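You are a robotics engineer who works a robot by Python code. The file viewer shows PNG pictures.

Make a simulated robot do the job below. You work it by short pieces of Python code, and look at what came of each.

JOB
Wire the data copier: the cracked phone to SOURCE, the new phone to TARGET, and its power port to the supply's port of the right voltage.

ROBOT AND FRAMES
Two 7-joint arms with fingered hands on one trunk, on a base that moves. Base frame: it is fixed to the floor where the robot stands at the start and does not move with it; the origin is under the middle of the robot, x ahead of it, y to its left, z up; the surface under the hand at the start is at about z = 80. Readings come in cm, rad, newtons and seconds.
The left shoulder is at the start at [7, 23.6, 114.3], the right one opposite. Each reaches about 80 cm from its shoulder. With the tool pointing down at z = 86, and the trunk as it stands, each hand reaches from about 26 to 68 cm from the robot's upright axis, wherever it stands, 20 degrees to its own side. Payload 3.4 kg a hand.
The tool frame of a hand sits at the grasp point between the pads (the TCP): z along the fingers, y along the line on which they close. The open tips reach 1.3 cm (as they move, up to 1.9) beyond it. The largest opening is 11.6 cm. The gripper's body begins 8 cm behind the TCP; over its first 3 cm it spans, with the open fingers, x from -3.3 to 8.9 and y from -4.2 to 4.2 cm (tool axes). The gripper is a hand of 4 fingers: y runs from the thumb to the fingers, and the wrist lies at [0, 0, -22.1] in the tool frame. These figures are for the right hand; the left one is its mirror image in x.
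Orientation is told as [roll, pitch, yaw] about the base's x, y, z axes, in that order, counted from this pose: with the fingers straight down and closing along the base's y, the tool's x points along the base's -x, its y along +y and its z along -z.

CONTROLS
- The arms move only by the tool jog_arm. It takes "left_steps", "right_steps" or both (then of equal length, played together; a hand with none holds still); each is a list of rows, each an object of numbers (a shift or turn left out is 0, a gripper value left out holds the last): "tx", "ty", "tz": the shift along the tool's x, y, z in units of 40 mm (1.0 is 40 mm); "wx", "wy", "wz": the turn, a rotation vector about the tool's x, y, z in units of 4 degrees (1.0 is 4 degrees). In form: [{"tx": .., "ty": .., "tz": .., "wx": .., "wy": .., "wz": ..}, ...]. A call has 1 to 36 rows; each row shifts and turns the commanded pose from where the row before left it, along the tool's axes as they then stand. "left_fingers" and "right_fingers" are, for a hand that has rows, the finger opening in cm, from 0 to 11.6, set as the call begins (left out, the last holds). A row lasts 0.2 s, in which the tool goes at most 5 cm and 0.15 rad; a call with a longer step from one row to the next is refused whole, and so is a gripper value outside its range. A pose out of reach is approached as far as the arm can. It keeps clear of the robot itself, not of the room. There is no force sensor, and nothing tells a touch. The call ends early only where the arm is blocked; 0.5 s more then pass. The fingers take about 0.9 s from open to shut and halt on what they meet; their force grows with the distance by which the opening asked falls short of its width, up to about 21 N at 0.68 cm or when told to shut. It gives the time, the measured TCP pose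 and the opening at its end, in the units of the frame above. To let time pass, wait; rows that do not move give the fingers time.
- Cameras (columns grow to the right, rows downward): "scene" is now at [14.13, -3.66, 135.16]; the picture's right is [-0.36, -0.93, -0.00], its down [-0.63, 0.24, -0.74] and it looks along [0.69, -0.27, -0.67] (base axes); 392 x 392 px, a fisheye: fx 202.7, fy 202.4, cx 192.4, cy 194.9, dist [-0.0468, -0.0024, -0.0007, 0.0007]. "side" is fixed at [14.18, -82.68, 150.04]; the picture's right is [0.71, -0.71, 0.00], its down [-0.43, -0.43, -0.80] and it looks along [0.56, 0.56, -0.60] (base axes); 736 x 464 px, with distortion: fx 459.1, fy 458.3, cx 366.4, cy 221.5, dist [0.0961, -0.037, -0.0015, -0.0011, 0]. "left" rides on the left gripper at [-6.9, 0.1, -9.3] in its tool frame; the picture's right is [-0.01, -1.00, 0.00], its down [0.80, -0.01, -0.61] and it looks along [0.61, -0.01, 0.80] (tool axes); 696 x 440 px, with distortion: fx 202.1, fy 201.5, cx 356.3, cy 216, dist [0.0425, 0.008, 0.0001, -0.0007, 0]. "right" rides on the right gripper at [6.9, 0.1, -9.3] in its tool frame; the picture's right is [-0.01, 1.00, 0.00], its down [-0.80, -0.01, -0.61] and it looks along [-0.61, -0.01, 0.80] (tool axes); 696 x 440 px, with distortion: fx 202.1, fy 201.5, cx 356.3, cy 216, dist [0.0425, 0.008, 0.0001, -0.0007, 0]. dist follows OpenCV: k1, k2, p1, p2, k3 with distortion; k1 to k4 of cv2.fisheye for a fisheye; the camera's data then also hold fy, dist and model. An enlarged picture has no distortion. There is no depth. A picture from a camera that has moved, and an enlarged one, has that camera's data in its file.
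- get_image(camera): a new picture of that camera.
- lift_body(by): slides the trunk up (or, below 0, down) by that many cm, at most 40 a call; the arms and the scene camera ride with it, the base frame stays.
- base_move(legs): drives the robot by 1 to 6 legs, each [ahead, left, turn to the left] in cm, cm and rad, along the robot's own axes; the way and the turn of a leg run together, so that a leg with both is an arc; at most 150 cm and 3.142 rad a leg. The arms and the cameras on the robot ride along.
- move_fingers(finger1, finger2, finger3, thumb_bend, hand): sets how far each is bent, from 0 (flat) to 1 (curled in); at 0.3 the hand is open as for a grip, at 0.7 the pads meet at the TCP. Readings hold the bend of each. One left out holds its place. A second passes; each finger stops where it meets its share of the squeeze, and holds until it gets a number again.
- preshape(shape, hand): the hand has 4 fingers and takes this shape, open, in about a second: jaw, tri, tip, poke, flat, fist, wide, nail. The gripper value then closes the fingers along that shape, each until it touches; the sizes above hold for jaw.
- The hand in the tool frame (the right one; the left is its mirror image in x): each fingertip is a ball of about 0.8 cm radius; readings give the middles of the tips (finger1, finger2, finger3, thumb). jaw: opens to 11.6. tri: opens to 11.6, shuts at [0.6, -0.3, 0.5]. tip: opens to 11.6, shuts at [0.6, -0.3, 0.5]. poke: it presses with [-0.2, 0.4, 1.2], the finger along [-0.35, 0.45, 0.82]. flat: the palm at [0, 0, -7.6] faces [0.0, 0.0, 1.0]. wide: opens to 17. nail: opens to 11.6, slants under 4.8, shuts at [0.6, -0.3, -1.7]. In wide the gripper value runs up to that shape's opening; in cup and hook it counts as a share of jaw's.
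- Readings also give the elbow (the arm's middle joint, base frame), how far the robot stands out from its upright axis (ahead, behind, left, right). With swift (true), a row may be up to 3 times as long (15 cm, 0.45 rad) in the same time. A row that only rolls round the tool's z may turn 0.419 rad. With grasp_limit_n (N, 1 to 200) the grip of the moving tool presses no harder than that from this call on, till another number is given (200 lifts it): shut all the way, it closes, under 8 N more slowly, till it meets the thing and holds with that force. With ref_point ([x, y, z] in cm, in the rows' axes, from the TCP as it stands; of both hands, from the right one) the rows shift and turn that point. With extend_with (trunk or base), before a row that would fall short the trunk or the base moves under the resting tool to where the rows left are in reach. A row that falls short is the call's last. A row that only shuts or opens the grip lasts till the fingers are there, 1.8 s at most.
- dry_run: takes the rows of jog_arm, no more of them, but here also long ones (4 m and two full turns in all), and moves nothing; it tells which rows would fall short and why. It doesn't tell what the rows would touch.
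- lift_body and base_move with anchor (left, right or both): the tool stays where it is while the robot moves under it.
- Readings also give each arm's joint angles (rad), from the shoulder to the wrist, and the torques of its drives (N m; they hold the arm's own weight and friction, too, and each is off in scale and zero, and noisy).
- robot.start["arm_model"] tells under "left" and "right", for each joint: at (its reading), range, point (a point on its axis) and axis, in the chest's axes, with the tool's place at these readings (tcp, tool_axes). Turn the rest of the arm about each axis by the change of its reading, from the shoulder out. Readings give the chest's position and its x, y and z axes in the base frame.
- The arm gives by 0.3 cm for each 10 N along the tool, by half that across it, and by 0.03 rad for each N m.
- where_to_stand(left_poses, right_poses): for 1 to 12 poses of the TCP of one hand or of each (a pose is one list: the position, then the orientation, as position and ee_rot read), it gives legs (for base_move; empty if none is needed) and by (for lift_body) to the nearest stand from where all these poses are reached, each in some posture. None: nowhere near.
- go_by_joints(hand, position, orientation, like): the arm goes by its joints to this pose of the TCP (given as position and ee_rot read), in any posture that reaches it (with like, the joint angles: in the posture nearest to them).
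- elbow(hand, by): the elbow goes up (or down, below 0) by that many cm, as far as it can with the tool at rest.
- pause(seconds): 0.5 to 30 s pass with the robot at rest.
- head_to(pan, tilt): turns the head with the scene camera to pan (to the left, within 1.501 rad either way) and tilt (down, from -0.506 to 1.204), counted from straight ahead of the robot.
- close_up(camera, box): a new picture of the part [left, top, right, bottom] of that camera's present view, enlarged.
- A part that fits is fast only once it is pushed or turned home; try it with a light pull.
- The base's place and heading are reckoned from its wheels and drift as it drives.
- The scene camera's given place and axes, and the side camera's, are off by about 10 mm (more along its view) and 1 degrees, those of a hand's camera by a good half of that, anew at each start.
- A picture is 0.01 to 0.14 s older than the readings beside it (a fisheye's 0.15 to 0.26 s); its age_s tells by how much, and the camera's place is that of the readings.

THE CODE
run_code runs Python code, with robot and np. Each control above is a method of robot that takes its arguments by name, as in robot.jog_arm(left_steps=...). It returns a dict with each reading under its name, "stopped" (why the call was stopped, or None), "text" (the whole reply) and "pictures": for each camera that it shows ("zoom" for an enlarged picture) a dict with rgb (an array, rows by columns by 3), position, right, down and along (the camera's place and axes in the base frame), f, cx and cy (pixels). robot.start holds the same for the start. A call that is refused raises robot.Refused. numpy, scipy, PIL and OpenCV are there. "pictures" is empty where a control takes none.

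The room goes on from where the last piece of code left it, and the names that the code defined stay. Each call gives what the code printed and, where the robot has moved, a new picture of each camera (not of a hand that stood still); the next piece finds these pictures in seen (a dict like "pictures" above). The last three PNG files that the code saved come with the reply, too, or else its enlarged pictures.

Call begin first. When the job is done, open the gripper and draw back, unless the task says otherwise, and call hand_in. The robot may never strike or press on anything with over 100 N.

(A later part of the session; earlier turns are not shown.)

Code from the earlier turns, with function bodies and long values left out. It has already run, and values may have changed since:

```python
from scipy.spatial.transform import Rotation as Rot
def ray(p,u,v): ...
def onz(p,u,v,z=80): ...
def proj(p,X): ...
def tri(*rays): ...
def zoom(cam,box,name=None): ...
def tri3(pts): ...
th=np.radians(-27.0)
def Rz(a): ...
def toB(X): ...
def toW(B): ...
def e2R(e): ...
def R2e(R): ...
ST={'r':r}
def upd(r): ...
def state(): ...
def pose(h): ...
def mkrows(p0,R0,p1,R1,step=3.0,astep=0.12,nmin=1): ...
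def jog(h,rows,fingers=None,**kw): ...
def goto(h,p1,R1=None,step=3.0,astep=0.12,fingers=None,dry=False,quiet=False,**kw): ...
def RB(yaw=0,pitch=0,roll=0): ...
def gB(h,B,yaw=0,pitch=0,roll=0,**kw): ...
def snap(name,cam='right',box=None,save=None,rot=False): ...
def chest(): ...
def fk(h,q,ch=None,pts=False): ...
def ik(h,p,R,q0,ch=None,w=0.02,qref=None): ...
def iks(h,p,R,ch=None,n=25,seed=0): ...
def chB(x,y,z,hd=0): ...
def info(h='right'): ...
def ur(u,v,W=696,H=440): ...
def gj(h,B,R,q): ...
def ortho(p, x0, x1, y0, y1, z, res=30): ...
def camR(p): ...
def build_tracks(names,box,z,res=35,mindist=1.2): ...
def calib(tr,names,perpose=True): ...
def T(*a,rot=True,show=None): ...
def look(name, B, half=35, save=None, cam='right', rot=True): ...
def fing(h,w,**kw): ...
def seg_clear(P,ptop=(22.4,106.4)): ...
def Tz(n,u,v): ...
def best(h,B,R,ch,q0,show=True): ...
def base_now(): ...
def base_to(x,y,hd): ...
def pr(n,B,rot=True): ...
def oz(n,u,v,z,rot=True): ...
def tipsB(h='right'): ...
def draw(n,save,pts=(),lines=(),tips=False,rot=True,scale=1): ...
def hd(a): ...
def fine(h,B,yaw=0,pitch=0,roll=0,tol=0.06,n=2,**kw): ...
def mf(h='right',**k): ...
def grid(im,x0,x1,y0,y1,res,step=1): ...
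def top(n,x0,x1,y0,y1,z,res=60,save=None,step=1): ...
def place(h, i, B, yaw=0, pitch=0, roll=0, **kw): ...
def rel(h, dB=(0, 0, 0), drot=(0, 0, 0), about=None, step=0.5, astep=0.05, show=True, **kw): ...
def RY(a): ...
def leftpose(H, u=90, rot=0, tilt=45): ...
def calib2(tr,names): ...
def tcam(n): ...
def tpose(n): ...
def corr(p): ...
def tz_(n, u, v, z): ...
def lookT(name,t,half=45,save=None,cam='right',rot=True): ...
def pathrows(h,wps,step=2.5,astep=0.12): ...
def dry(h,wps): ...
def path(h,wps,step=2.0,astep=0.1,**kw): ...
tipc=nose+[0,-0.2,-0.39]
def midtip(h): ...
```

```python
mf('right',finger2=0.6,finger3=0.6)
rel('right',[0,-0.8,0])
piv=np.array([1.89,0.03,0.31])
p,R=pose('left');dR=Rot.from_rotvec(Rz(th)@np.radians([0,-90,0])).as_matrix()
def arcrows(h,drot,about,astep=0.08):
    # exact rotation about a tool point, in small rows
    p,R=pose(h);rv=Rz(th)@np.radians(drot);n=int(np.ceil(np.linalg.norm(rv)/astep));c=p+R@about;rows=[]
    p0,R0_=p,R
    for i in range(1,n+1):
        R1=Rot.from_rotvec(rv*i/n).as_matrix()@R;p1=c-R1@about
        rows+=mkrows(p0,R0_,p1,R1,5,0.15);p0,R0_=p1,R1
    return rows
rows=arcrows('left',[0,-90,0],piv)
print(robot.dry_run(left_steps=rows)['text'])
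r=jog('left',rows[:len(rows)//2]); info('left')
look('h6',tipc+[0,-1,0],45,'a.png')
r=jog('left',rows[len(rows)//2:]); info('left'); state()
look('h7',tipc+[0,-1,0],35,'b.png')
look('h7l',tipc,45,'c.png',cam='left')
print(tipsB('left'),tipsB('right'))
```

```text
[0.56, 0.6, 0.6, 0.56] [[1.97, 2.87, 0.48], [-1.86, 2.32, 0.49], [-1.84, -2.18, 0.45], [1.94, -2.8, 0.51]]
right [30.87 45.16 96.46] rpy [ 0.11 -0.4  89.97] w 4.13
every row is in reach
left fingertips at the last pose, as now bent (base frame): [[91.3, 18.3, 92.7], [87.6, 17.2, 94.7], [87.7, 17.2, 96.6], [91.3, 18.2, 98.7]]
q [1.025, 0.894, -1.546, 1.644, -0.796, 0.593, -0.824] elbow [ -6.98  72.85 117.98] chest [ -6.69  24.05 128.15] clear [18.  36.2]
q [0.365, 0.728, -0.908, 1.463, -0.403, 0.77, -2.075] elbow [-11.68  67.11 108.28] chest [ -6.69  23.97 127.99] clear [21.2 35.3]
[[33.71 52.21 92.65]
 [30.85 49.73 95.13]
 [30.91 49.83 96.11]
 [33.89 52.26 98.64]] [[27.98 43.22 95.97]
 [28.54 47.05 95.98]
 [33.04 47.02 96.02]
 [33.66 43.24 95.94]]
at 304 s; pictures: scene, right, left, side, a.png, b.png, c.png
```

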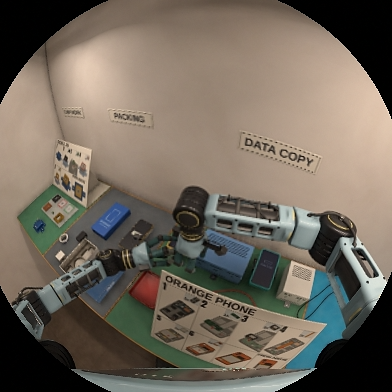

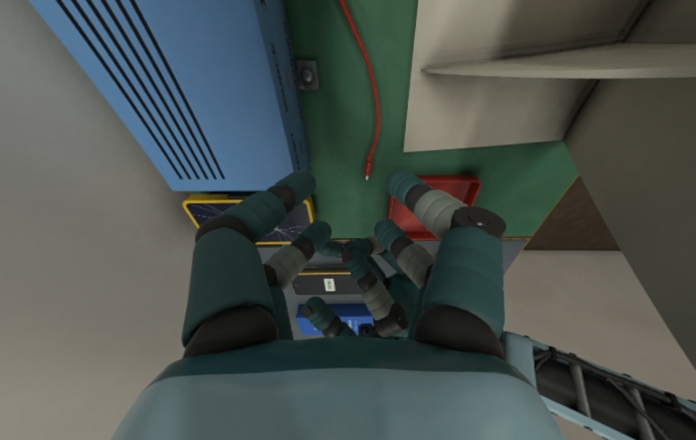

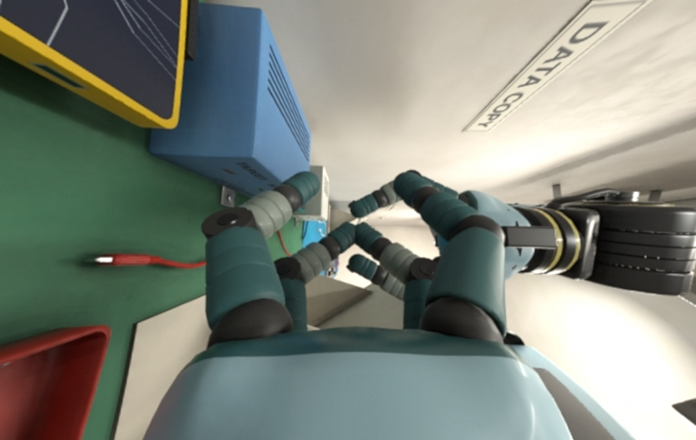

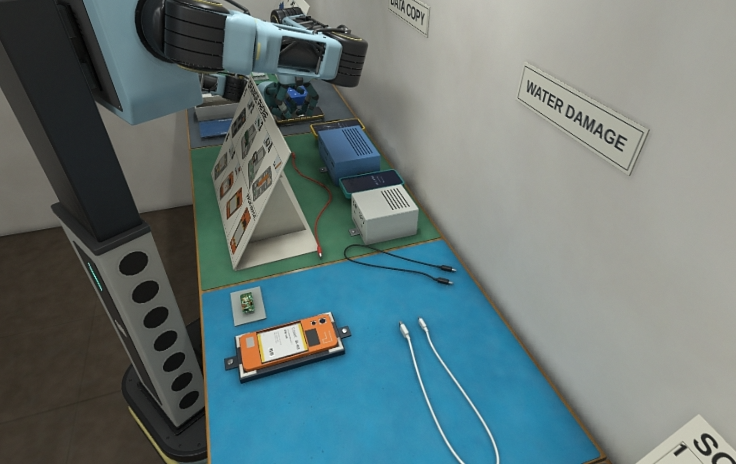

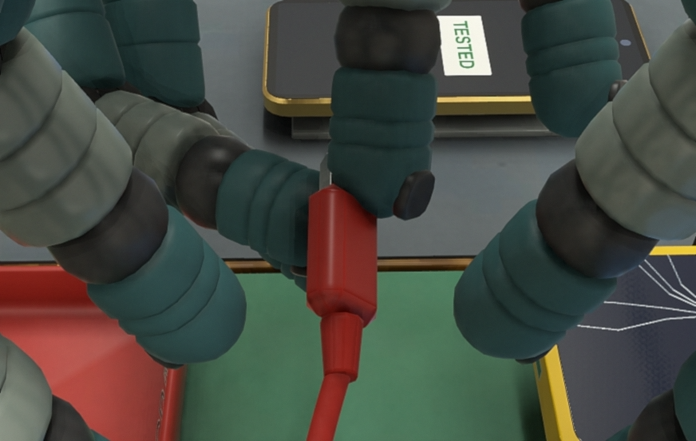

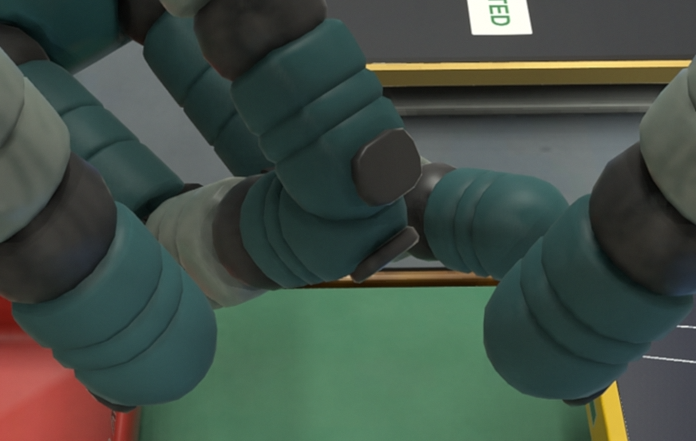

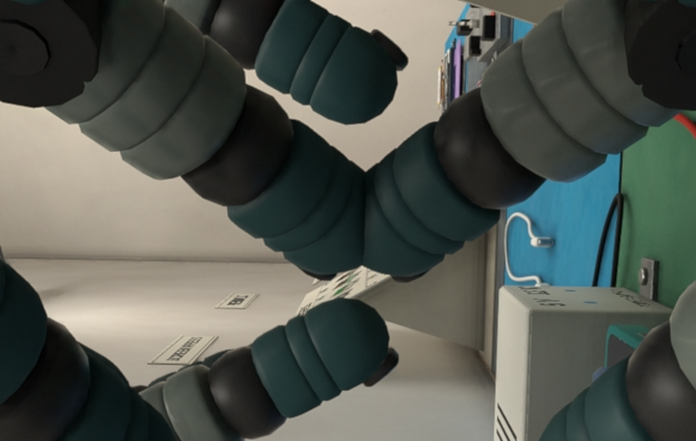

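```python
look('d1',[29,49,80.6],45,'a.png')
top('d1',24,35,42,55,81.0,50,'b.png')
gB('right',[31.5,30,98],90); info()
mf('left',finger2=0.6,finger3=0.6)
rel('left',[0,6,2])
goto('left',*leftpose([30,54,99],90,-45,30)); goto('left',*leftpose([30,54,99],90,0,30)); info('left')
for b in (0.2,0.1,0.0): mf('left',finger1=b,thumb_bend=b)
mf('left',finger1=1.0,thumb_bend=0.55)
for b in (0.85,0.92,1.0): mf('left',thumb_bend=b)
snap('_',cam='left',save='c.png',rot=True)
```

```text
right at B [31.73 29.89 97.92] err [ 0.15 -0.2  -0.08] ang err 0.20 deg w 4.14
q [1.222, 0.827, -1.482, 2.157, 1.279, -1.56, -1.319] elbow [ 36.11  -0.18 121.3 ] chest [ -6.67  23.93 128.04] clear [17.1 18.1]
[0.55, 0.6, 0.6, 0.55] [[-1.88, 3.01, 0.43], [1.95, 2.22, 0.45], [1.81, -2.19, 0.36], [-1.96, -2.99, 0.52]]
left [32.11 57.26 97.77] rpy [-89.9    0.8   45.33] w 4.48
left at B [30.5  55.87 98.67] err [ 0.09 -0.05  0.07] ang err 0.49 deg w 4.48
left at B [30.   55.97 98.32] err [ 0.05  0.09 -0.12] ang err 0.35 deg w 4.48
q [1.515, 0.67, -1.829, 1.438, -1.031, 1.18, 0.089] elbow [  0.97  71.84 126.47] chest [ -6.62  24.01 128.61] clear [23.1 35. ]
[0.36, 0.6, 0.6, 0.29] [[-1.91, 5.72, 0.52], [1.94, 2.33, 0.52], [1.94, -2.34, 0.48], [-1.84, -7.27, 0.11]]
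[0.16, 0.6, 0.6, 0.07] [[-1.93, 7.93, -0.38], [1.94, 2.33, 0.52], [1.94, -2.34, 0.48], [-1.91, -8.42, -0.5]]
[0.0, 0.6, 0.6, 0.06] [[-1.94, 9.22, -1.11], [1.94, 2.33, 0.52], [1.94, -2.34, 0.48], [-1.86, -9.23, -1.1]]
[0.38, 0.6, 0.6, 0.54] [[-1.84, 5.29, 0.94], [1.94, 2.33, 0.52], [1.94, -2.34, 0.48], [-1.87, -3.47, 0.59]]
[0.64, 0.6, 0.6, 0.83] [[-1.93, 1.52, 0.92], [1.94, 2.33, 0.52], [1.94, -2.34, 0.48], [-1.91, 0.75, -0.51]]
[0.64, 0.6, 0.6, 0.86] [[-1.93, 1.52, 0.92], [1.94, 2.33, 0.52], [1.94, -2.34, 0.48], [-1.91, 0.88, -0.57]]
[0.61, 0.6, 0.6, 0.92] [[-1.97, 1.85, 0.94], [1.94, 2.33, 0.52], [1.94, -2.34, 0.48], [-1.87, 1.54, -1.23]]
at 323 s; pictures: scene, right, left, side, a.png, b.png, c.png
```

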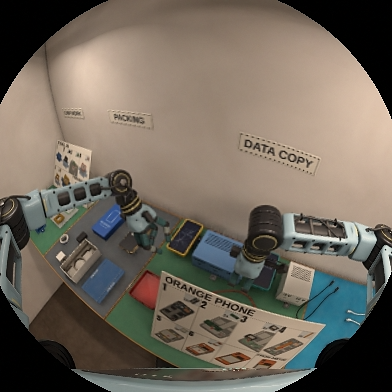

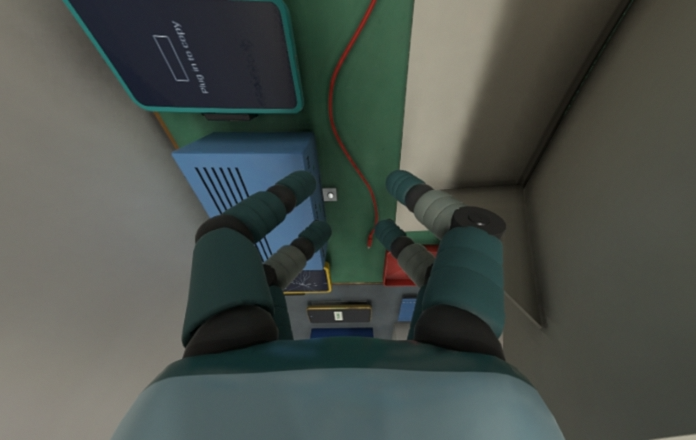

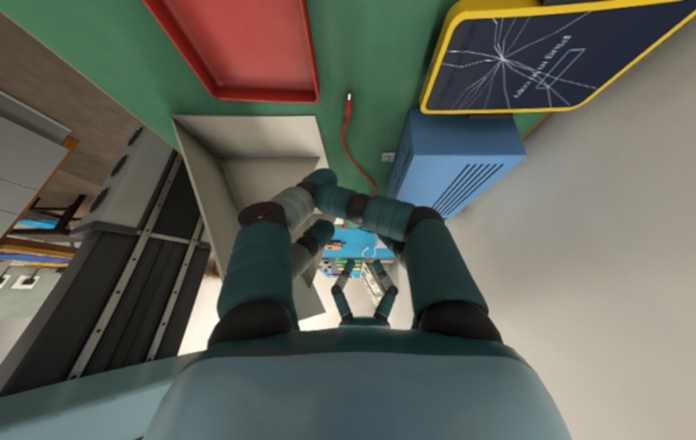

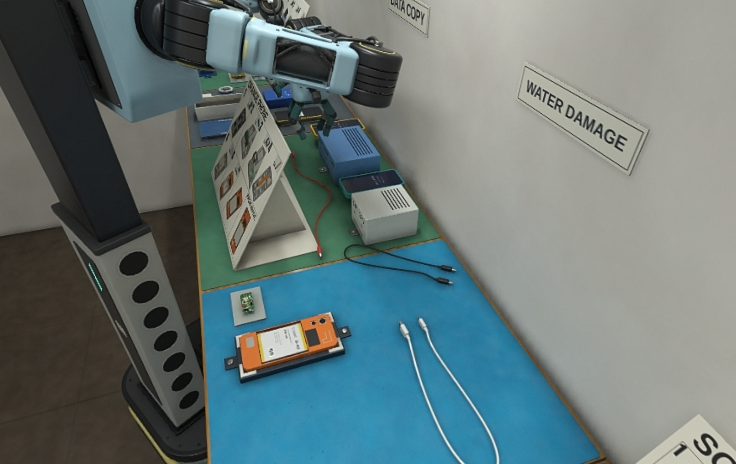

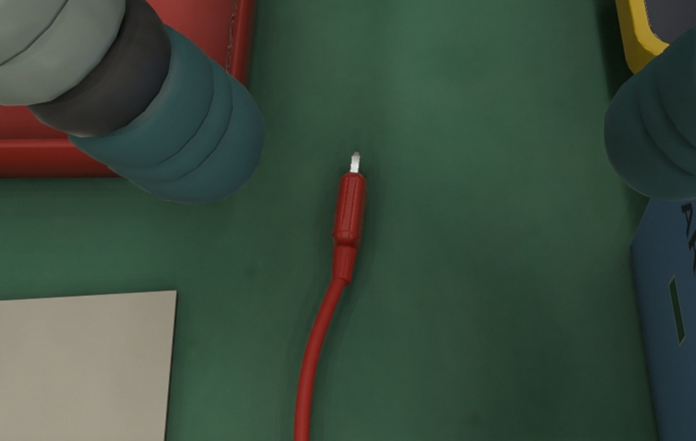

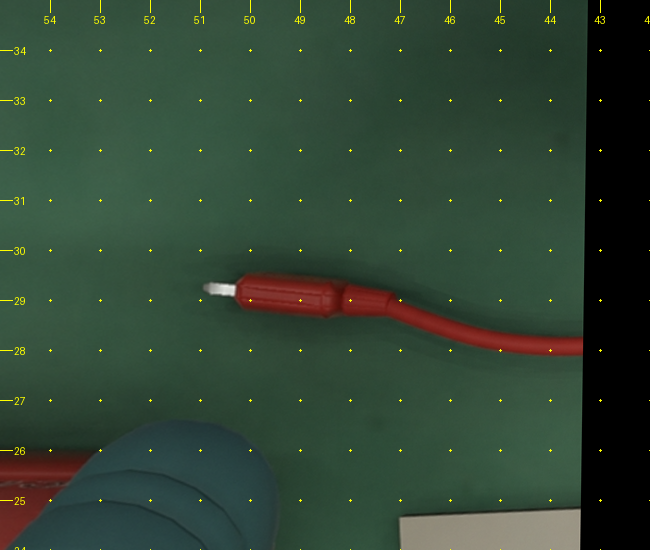

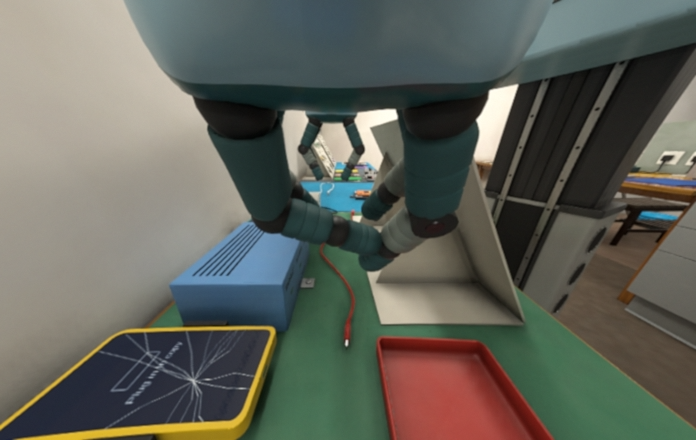

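```python
def mfw(h,n=3,**k):
    r=upd(robot.move_fingers(hand=h,**k))
    for i in range(n):
        b0=r[h+'_bend']; r=upd(robot.pause(seconds=0.6))
        if np.max(np.abs(np.array(b0)-r[h+'_bend']))<0.008: break
    print(r[h+'_bend'],r[h+'_fingertips']); return r
mfw('left',thumb_bend=0.5); mfw('left',finger1=0.55)
goto('left',*leftpose([29.3,50,86],85,0,20),step=2); info('left'); state()
look('d2',[29.2,49.3,80.7],40,'a.png',cam='left')
top('d2',25,33,45,54,81.35,70,'b.png')
mfw('left',thumb_bend=0.45); mfw('left',finger1=0.8); mfw('left',finger1=1.0); mfw('left',thumb_bend=0.7); mfw('left',thumb_bend=0.92)
snap('_',cam='left',save='c.png',rot=True)
```

```text
[0.92, 0.6, 0.6, 0.49] [[-1.9, -2.06, -2.54], [1.94, 2.33, 0.52], [1.94, -2.34, 0.48], [-1.93, -3.69, 0.43]]
[0.55, 0.6, 0.6, 0.49] [[-1.92, 2.86, 0.51], [1.94, 2.33, 0.52], [1.94, -2.34, 0.48], [-1.93, -3.69, 0.43]]
left at B [29.34 51.81 85.8 ] err [-0.17 -0.05  0.03] ang err 0.38 deg w 5.17
q [1.353, 0.471, -1.963, 1.365, -1.285, 0.951, 0.161] elbow [  4.68  68.43 121.67] chest [ -6.6   23.97 128.61] clear [13.4 29.5]
[0.55, 0.6, 0.6, 0.46] [[-1.92, 2.86, 0.51], [1.94, 2.33, 0.52], [1.94, -2.34, 0.48], [-1.94, -4.35, 0.43]]
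[0.8, 0.6, 0.6, 0.46] [[-1.83, -0.75, -0.8], [1.94, 2.33, 0.52], [1.94, -2.34, 0.48], [-1.94, -4.35, 0.43]]
[1.0, 0.6, 0.6, 0.46] [[-1.96, -2.12, -4.25], [1.94, 2.33, 0.52], [1.94, -2.34, 0.48], [-1.94, -4.35, 0.43]]
[1.0, 0.6, 0.6, 0.7] [[-1.96, -2.12, -4.25], [1.94, 2.33, 0.52], [1.94, -2.34, 0.48], [-1.95, -1.04, 0.53]]
[0.99, 0.6, 0.6, 0.89] [[-1.98, -1.72, -4.3], [1.94, 2.33, 0.52], [1.94, -2.34, 0.48], [-1.89, 0.99, -0.76]]
at 342 s; pictures: scene, left, side, a.png, b.png, c.png
```

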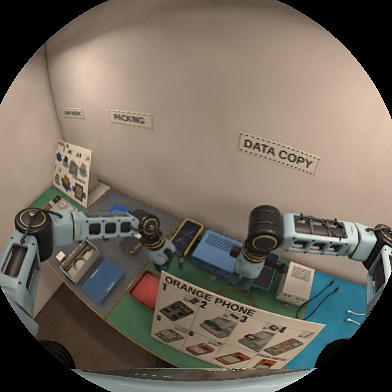

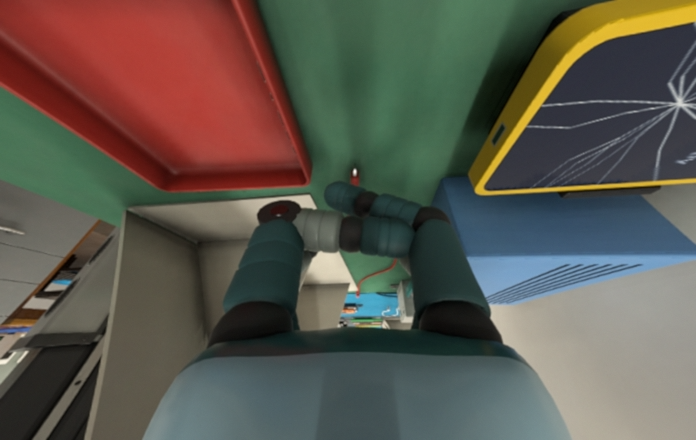

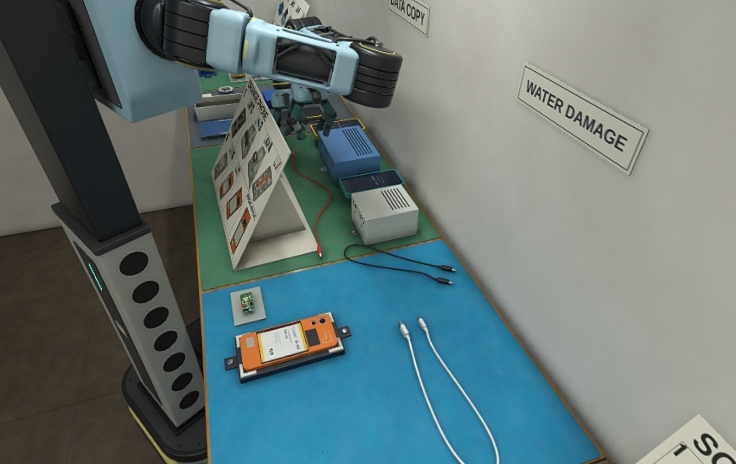

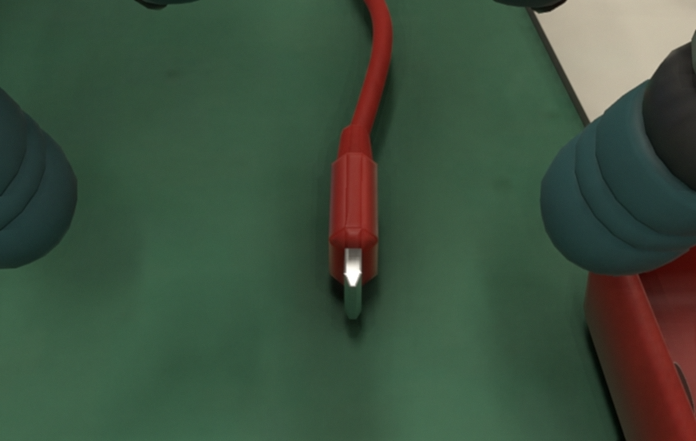

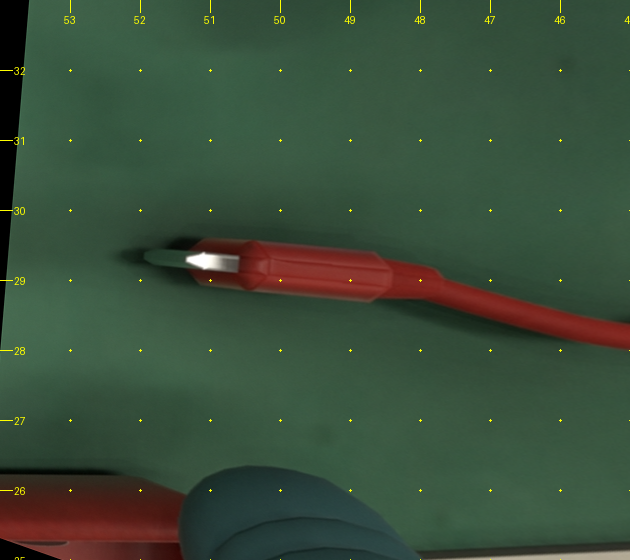

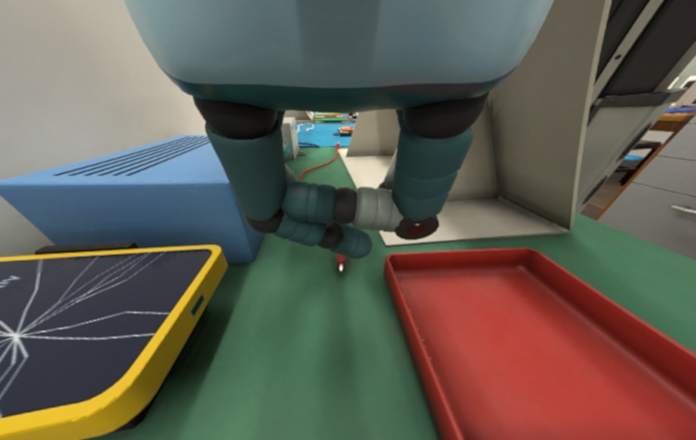

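```python
nose=T(('d1',356,153),('d2',353,286),show='nose top')
print(oz('d2',353,248,nose[2]),oz('d2',353,230,nose[2]+0.2),oz('d2',354,155,nose[2]+0.2),oz('d1',352,176,nose[2]+0.2),oz('d1',347,235,nose[2]+0.2))
mfw('left',finger2=0.66,finger3=0.66)
u=85.5
front=nose-0.67*hd(u); gp=front-0.42*hd(u); gp[2]=81.05
print(front,gp)
def lplace(H,u=90,rot=0,tilt=45,**kw):
    p,R=leftpose(H,u,rot,tilt); goto('left',p,R,quiet=True,**kw)
    for i in range(2):
        if np.linalg.norm(pose('left')[0]-p)>0.12: goto('left',p,R,quiet=True,**kw)
    print('left mid',midtip('left'))
lplace(gp+[0,0,2],u,0,16)
gB('right',[30,38,90],90); info()
lplace(gp+[0,0,0.3],u,0,16,step=0.5); state()
print(tipsB('left'))
look('d3',gp,30); draw('d3','a.png',tips='left')
```

```text
nose top [29.25 50.92 80.92] [0. 0.]
[29.18 50.15 80.92] [29.17 49.97 81.12] [29.   48.19 81.12] [29.16 50.11 81.12] [29.06 48.39 81.12]
[0.99, 0.66, 0.66, 0.9] [[-1.98, -1.72, -4.3], [1.84, 1.4, 0.46], [1.94, -1.38, 0.51], [-1.89, 0.99, -0.76]]
[29.19 50.26 80.92] [29.16 49.84 81.05]
left mid [29.15 49.8  82.9 ]
right at B [29.87 38.04 90.05] err [-0.1   0.09  0.05] ang err 0.54 deg w 4.14
q [1.108, 0.48, -1.583, 1.801, 1.121, -1.456, -1.297] elbow [ 35.19   8.74 117.19] chest [ -6.58  24.04 128.57] clear [10.5 15.3]
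left mid [29.15 49.72 81.23]
[[31.2  54.67 84.91]
 [27.68 49.95 81.4 ]
 [30.44 49.61 81.39]
 [28.42 53.82 81.53]]
at 350 s; pictures: scene, right, left, side, a.png
```

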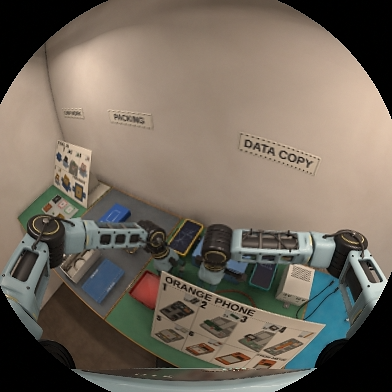

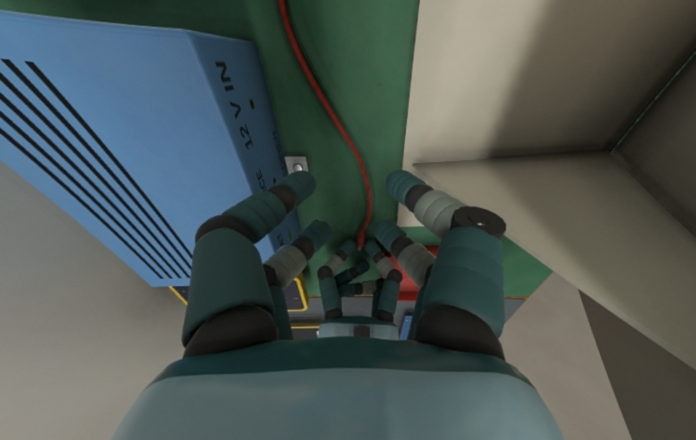

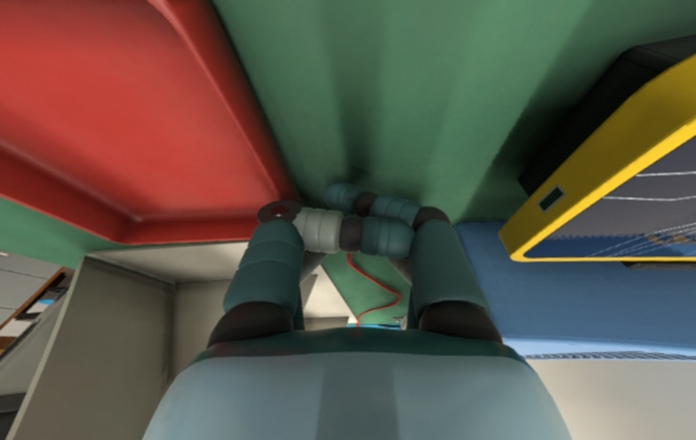

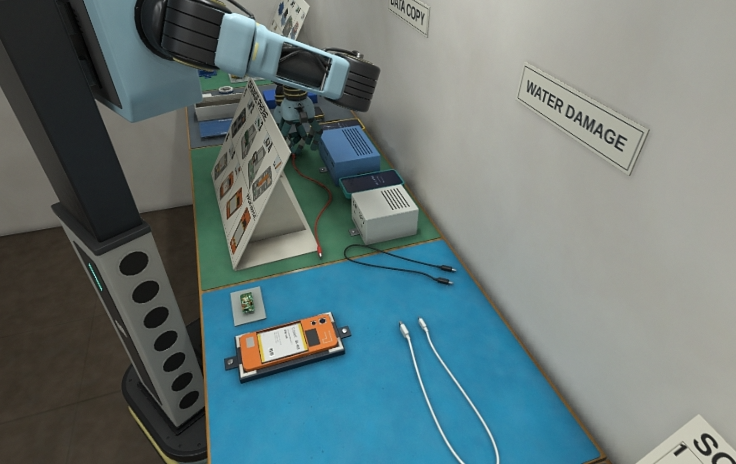

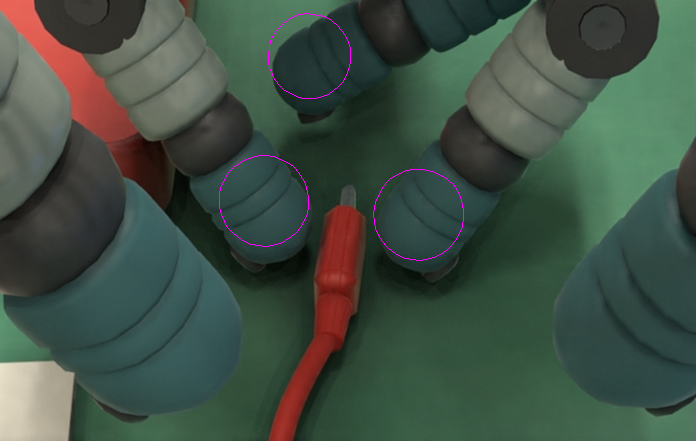

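```python
rel('left',[0,0.1,-0.3]); rel('left',[0,0,-0.2]); state(); print(tipsB('left'))
look('d4',gp,30); draw('d4','a.png',tips='left')
```

```text
left [29.19 51.86 81.04] rpy [-0.29 16.33 85.1 ] w 2.84
left [29.17 51.87 81.01] rpy [-0.29 16.33 85.1 ] w 2.84
[[31.13 54.82 84.59]
 [27.62 50.1  81.08]
 [30.38 49.75 81.07]
 [28.36 53.97 81.2 ]]
at 351 s; pictures: scene, side, a.png
```

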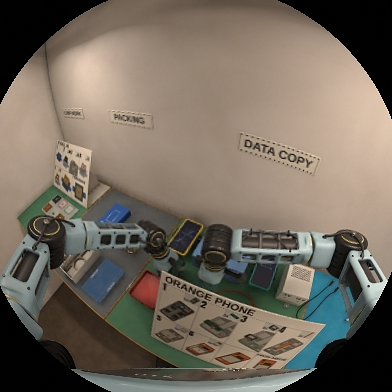

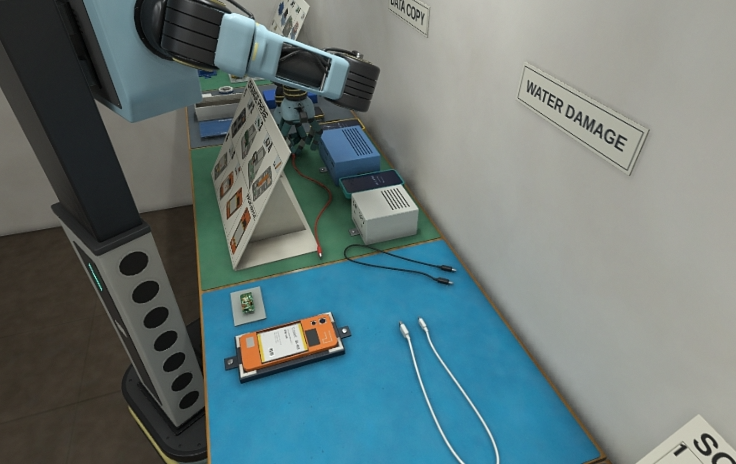

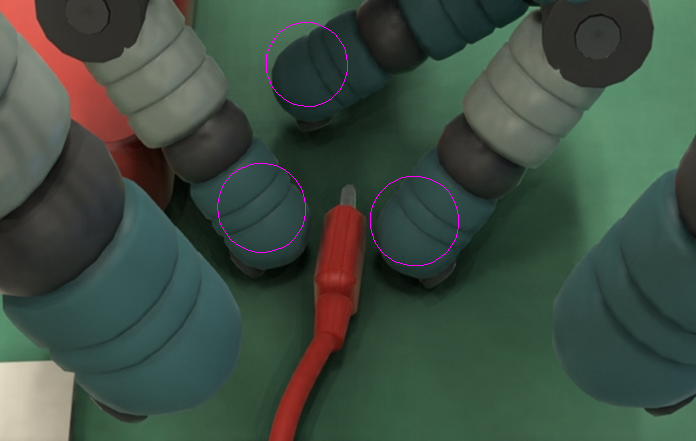

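```python
mf('left',finger2=0.75,finger3=0.75)
look('d5',gp,30,'a.png')
gB('right',[30.5,38,97],90)
rel('left',[0,0,3],step=0.8)
p,R=pose('left'); rel('left',np.array([30.5,50.5,95])-midtip('left'),step=2)
mf('left',thumb_bend=0.5); mfw('left',n=1,finger1=0.55)
m=midtip('left'); print(m)
look('d6',m,35,'b.png')
look('d6l',m,35,'c.png',cam='left')
```

```text
[0.99, 0.68, 0.71, 0.9] [[-1.98, -1.72, -4.3], [1.96, 1.11, 0.41], [1.9, -0.79, 0.36], [-1.89, 0.99, -0.76]]
right at B [30.46 37.92 96.9 ] err [-0.07 -0.05 -0.1 ] ang err 0.48 deg w 4.14
left [29.3  51.92 83.65] rpy [-0.29 16.21 85.16] w 2.84
left [30.88 52.31 94.87] rpy [-0.29 16.21 85.16] w 2.84
[1.0, 0.68, 0.71, 0.5] [[-1.85, -2.13, -4.13], [1.96, 1.11, 0.41], [1.9, -0.79, 0.36], [-1.95, -3.52, 0.37]]
[0.82, 0.68, 0.71, 0.5] [[-1.93, -0.52, -1.78], [1.96, 1.11, 0.41], [1.9, -0.79, 0.36], [-1.89, -3.69, 0.4]]
[30.52 50.39 95.05]
at 360 s; pictures: scene, right, left, side, a.png, b.png, c.png
```

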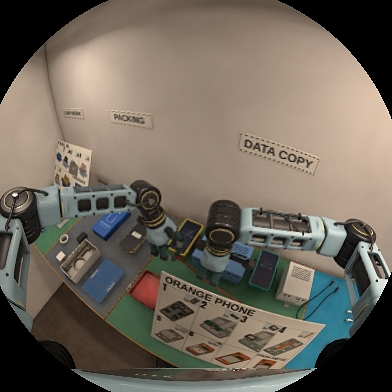

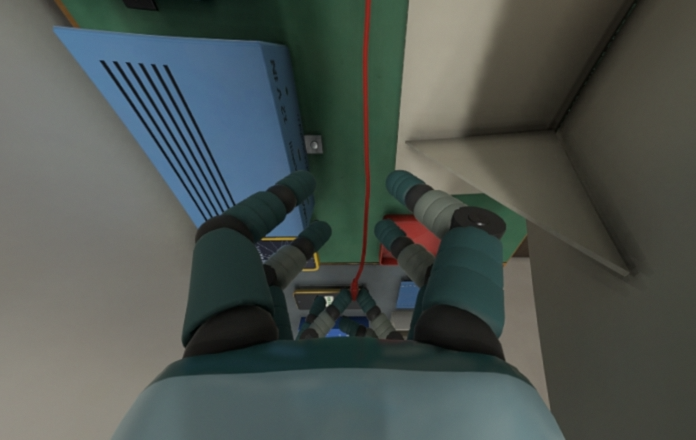

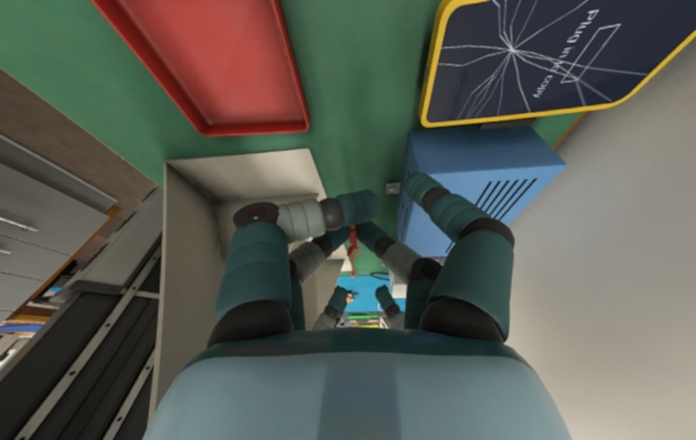

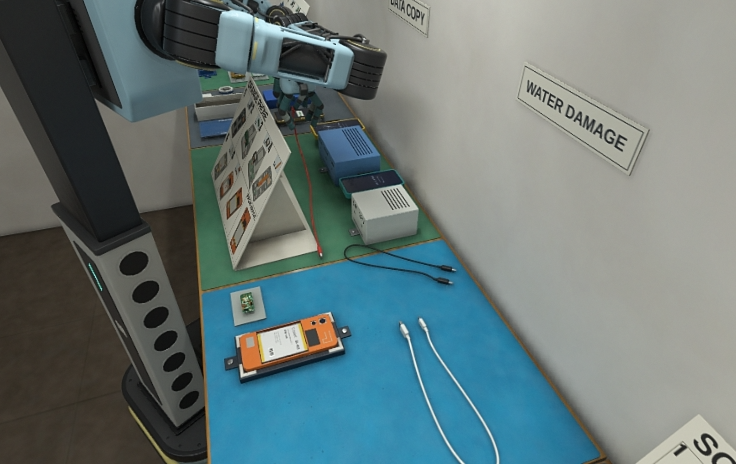

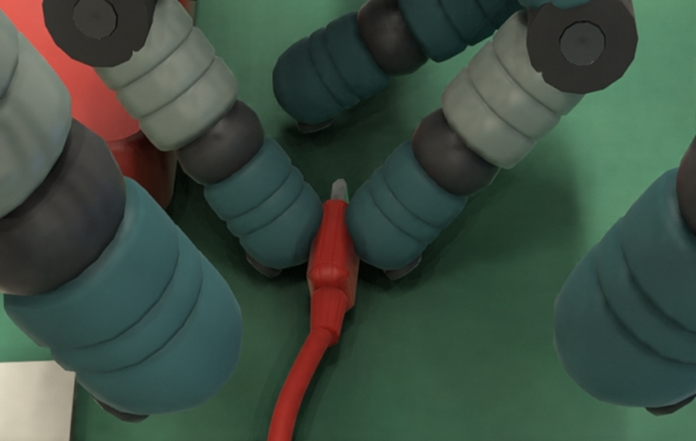

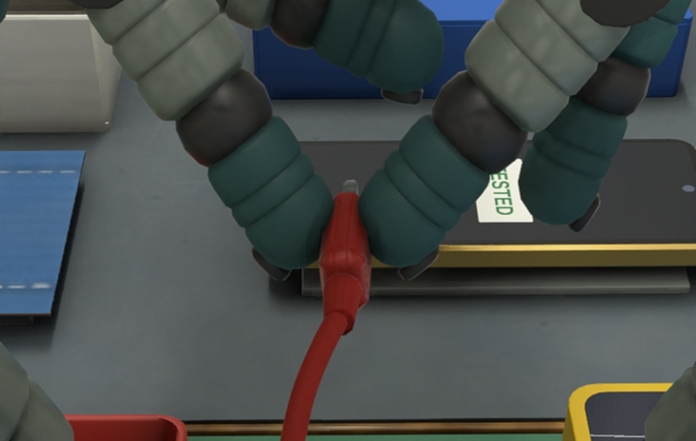

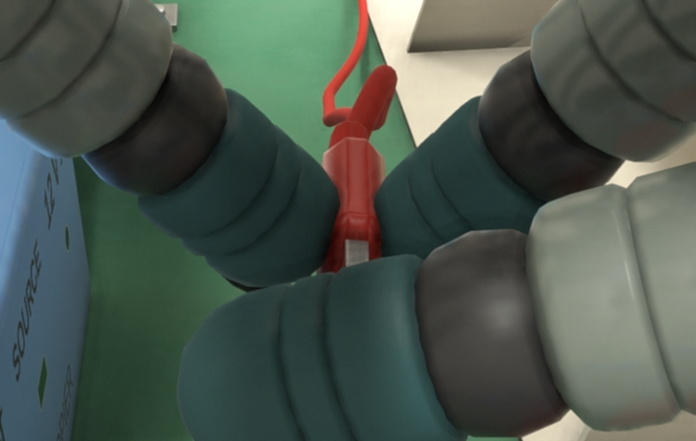

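```python
rel('left',[0.5,2,0],step=1.5)
piv=np.array(ST['r']['left_fingertips'])[1:3].mean(0)
rows=arcrows('left',-90*hd(85),piv,0.11)
print(robot.dry_run(left_steps=rows)['text'])
r=jog('left',rows); info('left')
m=midtip('left'); print(m,ST['r']['left_fingertips'])
gB('right',[30.8,44,96],90); info()
look('d7',m+[0,-0.8,0],35,'a.png')
look('d7l',m+[0,-0.8,0],35,'b.png',cam='left')
```

```text
left [31.29 54.2  94.85] rpy [-0.29 16.33 85.04] w 2.37
every row is in reach
left fingertips at the last pose, as now bent (base frame): [[90.3, 23.9, 95.8], [89.0, 19.7, 94.2], [88.9, 19.8, 96.1], [91.8, 22.3, 99.0]]
q [0.22, 0.846, -0.969, 1.679, -2.712, -0.443, 0.246] elbow [-15.83  67.34 109.59] chest [ -6.66  24.08 128.59] clear [20.3 37.7]
[30.95 52.6  94.97] [[-1.93, -0.52, -1.78], [1.96, 1.11, 0.41], [1.95, -0.65, 0.32], [-1.89, -3.69, 0.4]]
right at B [30.85 43.88 96.02] err [-0.01 -0.13  0.02] ang err 0.23 deg w 4.14
q [1.223, 0.309, -1.499, 1.637, 1.241, -1.555, -1.321] elbow [ 35.55  13.53 119.81] chest [ -6.66  24.11 128.59] clear [15.5 17. ]
at 367 s; pictures: scene, right, left, side, a.png, b.png
```

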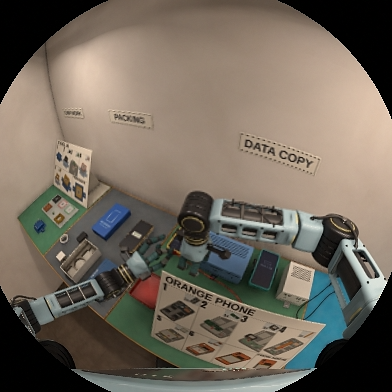

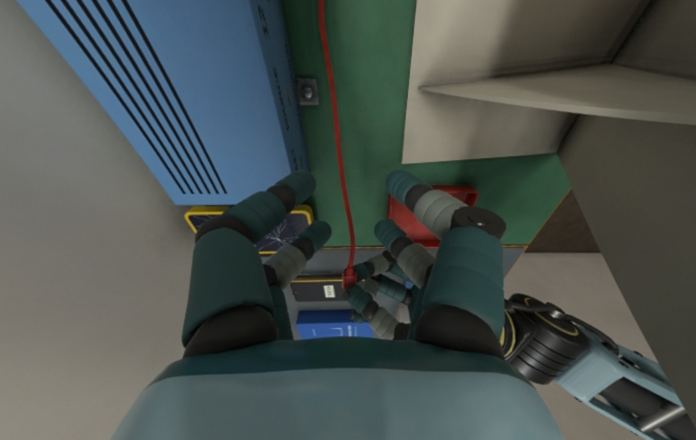

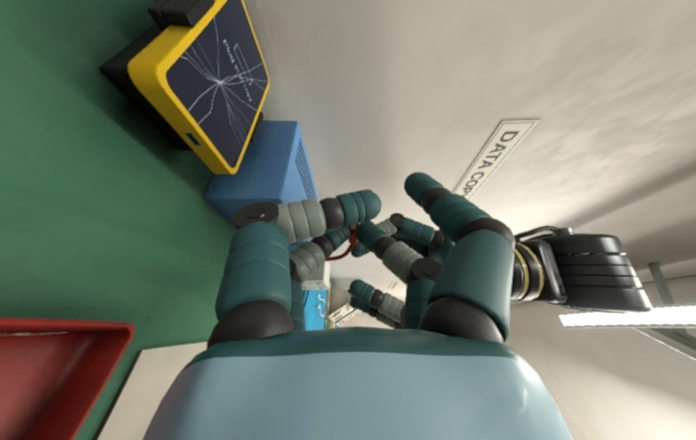

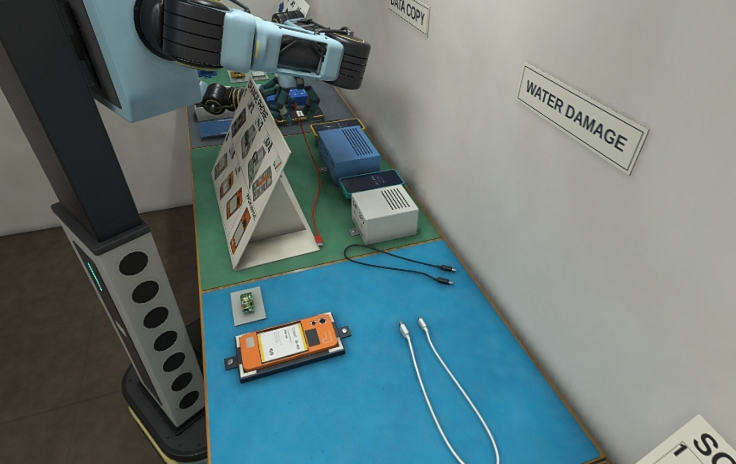

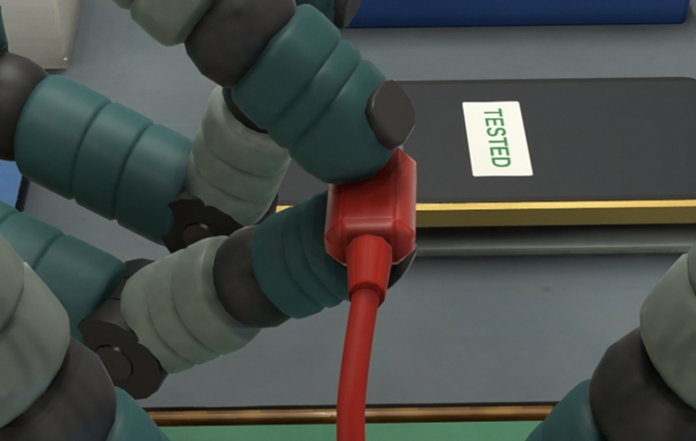

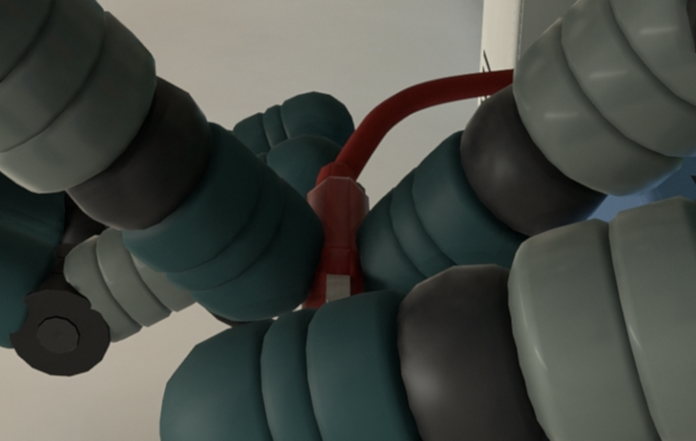

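```python
re=T(('d7',367,293),('d7l',335,169),show='relief end')
for uv in [(371,222),(402,222),(405,158),(341,222)]: print(oz('d7',*uv,re[2]+0.33))
u=86
gpR=re+1.25*hd(u); print('grip point',gpR,'left mid',m)
mf('right',finger1=0.58,finger2=0.635,finger3=0.635,thumb_bend=0.58)
FP=np.array([-1.9,0,0.38])
place('right',FP,gpR-2.0*hd(u),92)
look('d8',gpR,35); draw('d8','a.png',tips='right',pts=[re,gpR])
look('d8l',gpR,35,cam='left'); draw('d8l','b.png',tips='right',pts=[re,gpR])
```

```text
relief end [31.14 49.92 95.12] [0.03 0.03]
[31.25 51.03 95.45]
[31.67 51.02 95.45]
[31.79 52.52 95.45]
[30.85 51.04 95.45]
grip point [31.23 51.17 95.12] left mid [30.95 52.6  94.97]
[0.57, 0.63, 0.63, 0.57] [[1.86, 2.68, 0.46], [-1.91, 1.93, 0.5], [-1.87, -1.86, 0.36], [1.84, -2.73, 0.5]]
right at [31.17 47.39 95.62] err [0.02 0.11 0.12] ang [-0.02  0.52 -0.37] None
at 371 s; pictures: scene, right, side, a.png, b.png
```

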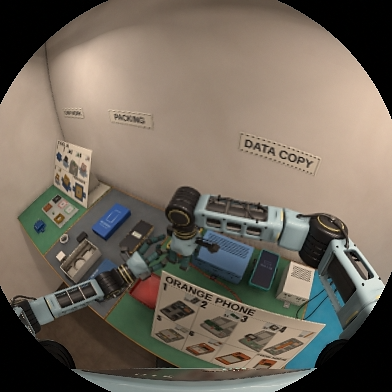

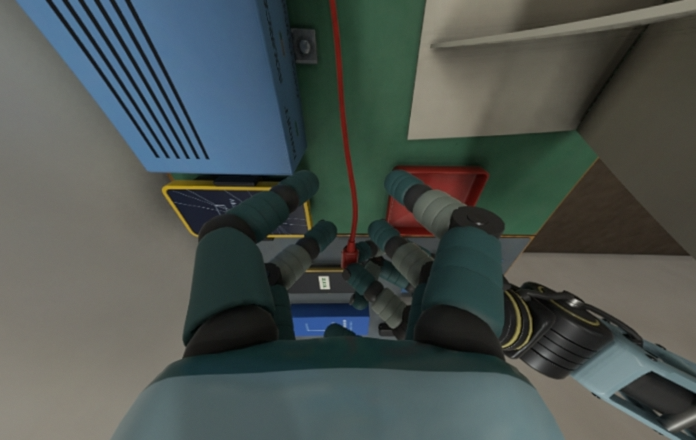

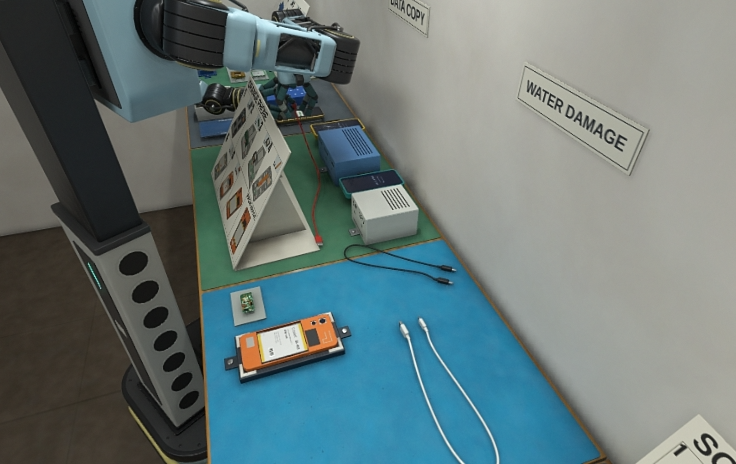

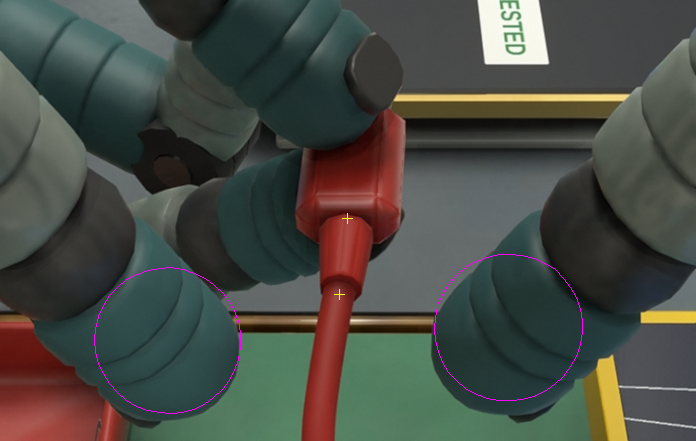

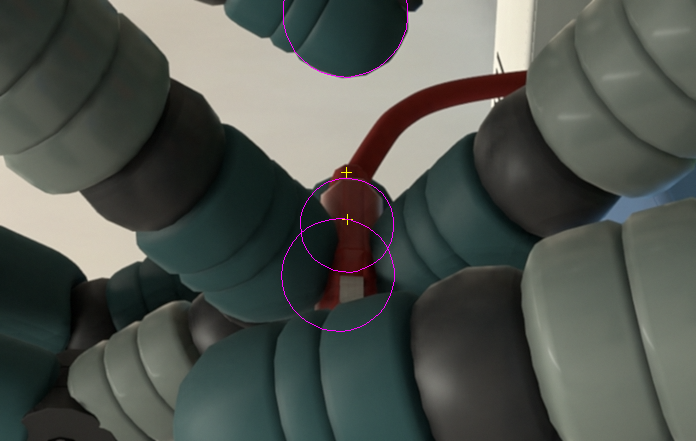

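```python
rel('right',2.0*hd(u)+[0.05,0,-0.15],step=0.7)
print(midtip('right'))
look('d9',gpR,35); draw('d9','a.png',tips='right',pts=[re,gpR])
look('d9l',gpR,35,cam='left'); draw('d9l','b.png',tips='right',pts=[re,gpR])
```

```text
right [31.29 49.34 95.48] rpy [ 0.63  0.11 91.52] w 3.89
[31.24 51.21 95.05]
at 372 s; pictures: scene, right, side, a.png, b.png
```

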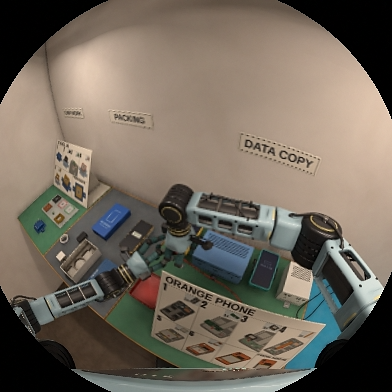

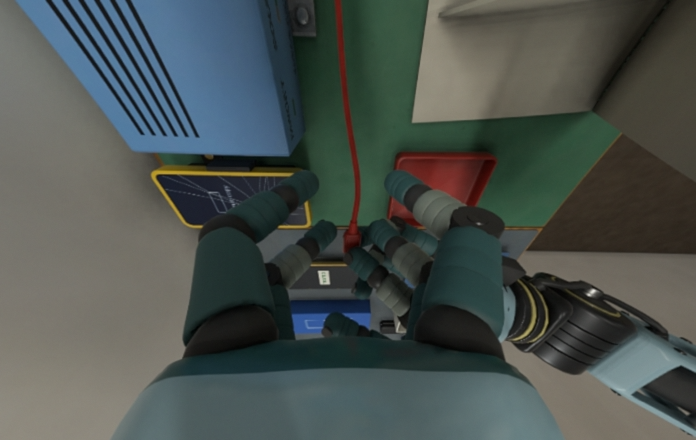

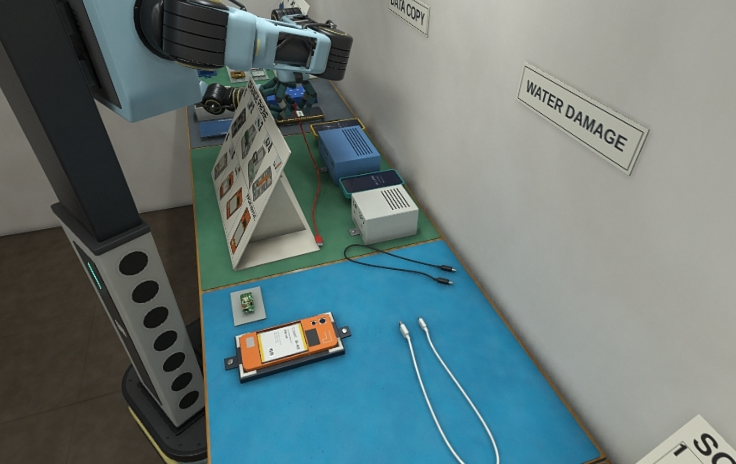

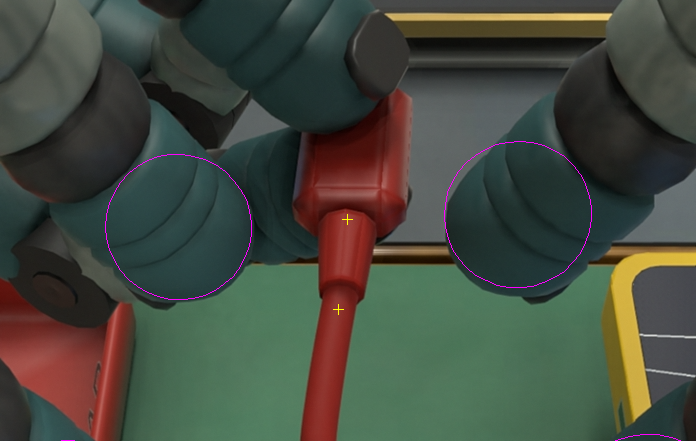

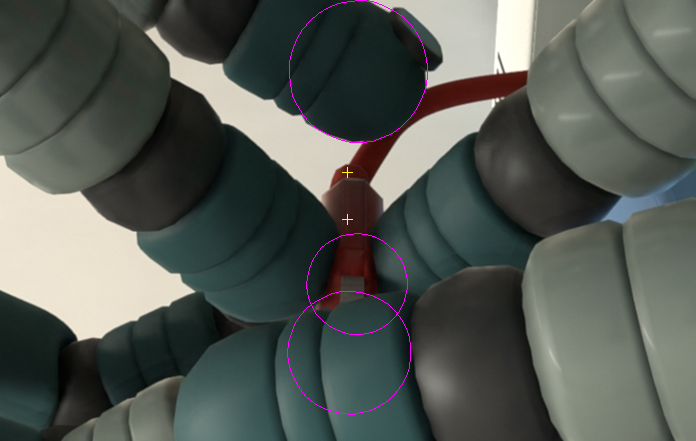

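```python
rel('right',0.45*hd(u),step=0.7)
look('d10',gpR,35); draw('d10','a.png',tips='right')
mf('right',finger2=0.74,finger3=0.74)
look('d11',gpR,35,'b.png')
look('d11l',gpR,35,'c.png',cam='left')
```

```text
right [31.42 49.66 95.66] rpy [ 0.52  0.11 91.52] w 3.89
[0.57, 0.67, 0.67, 0.57] [[1.86, 2.68, 0.46], [-1.87, 1.17, 0.29], [-1.91, -1.3, 0.42], [1.84, -2.73, 0.5]]
at 373 s; pictures: scene, right, side, a.png, b.png, c.png
```

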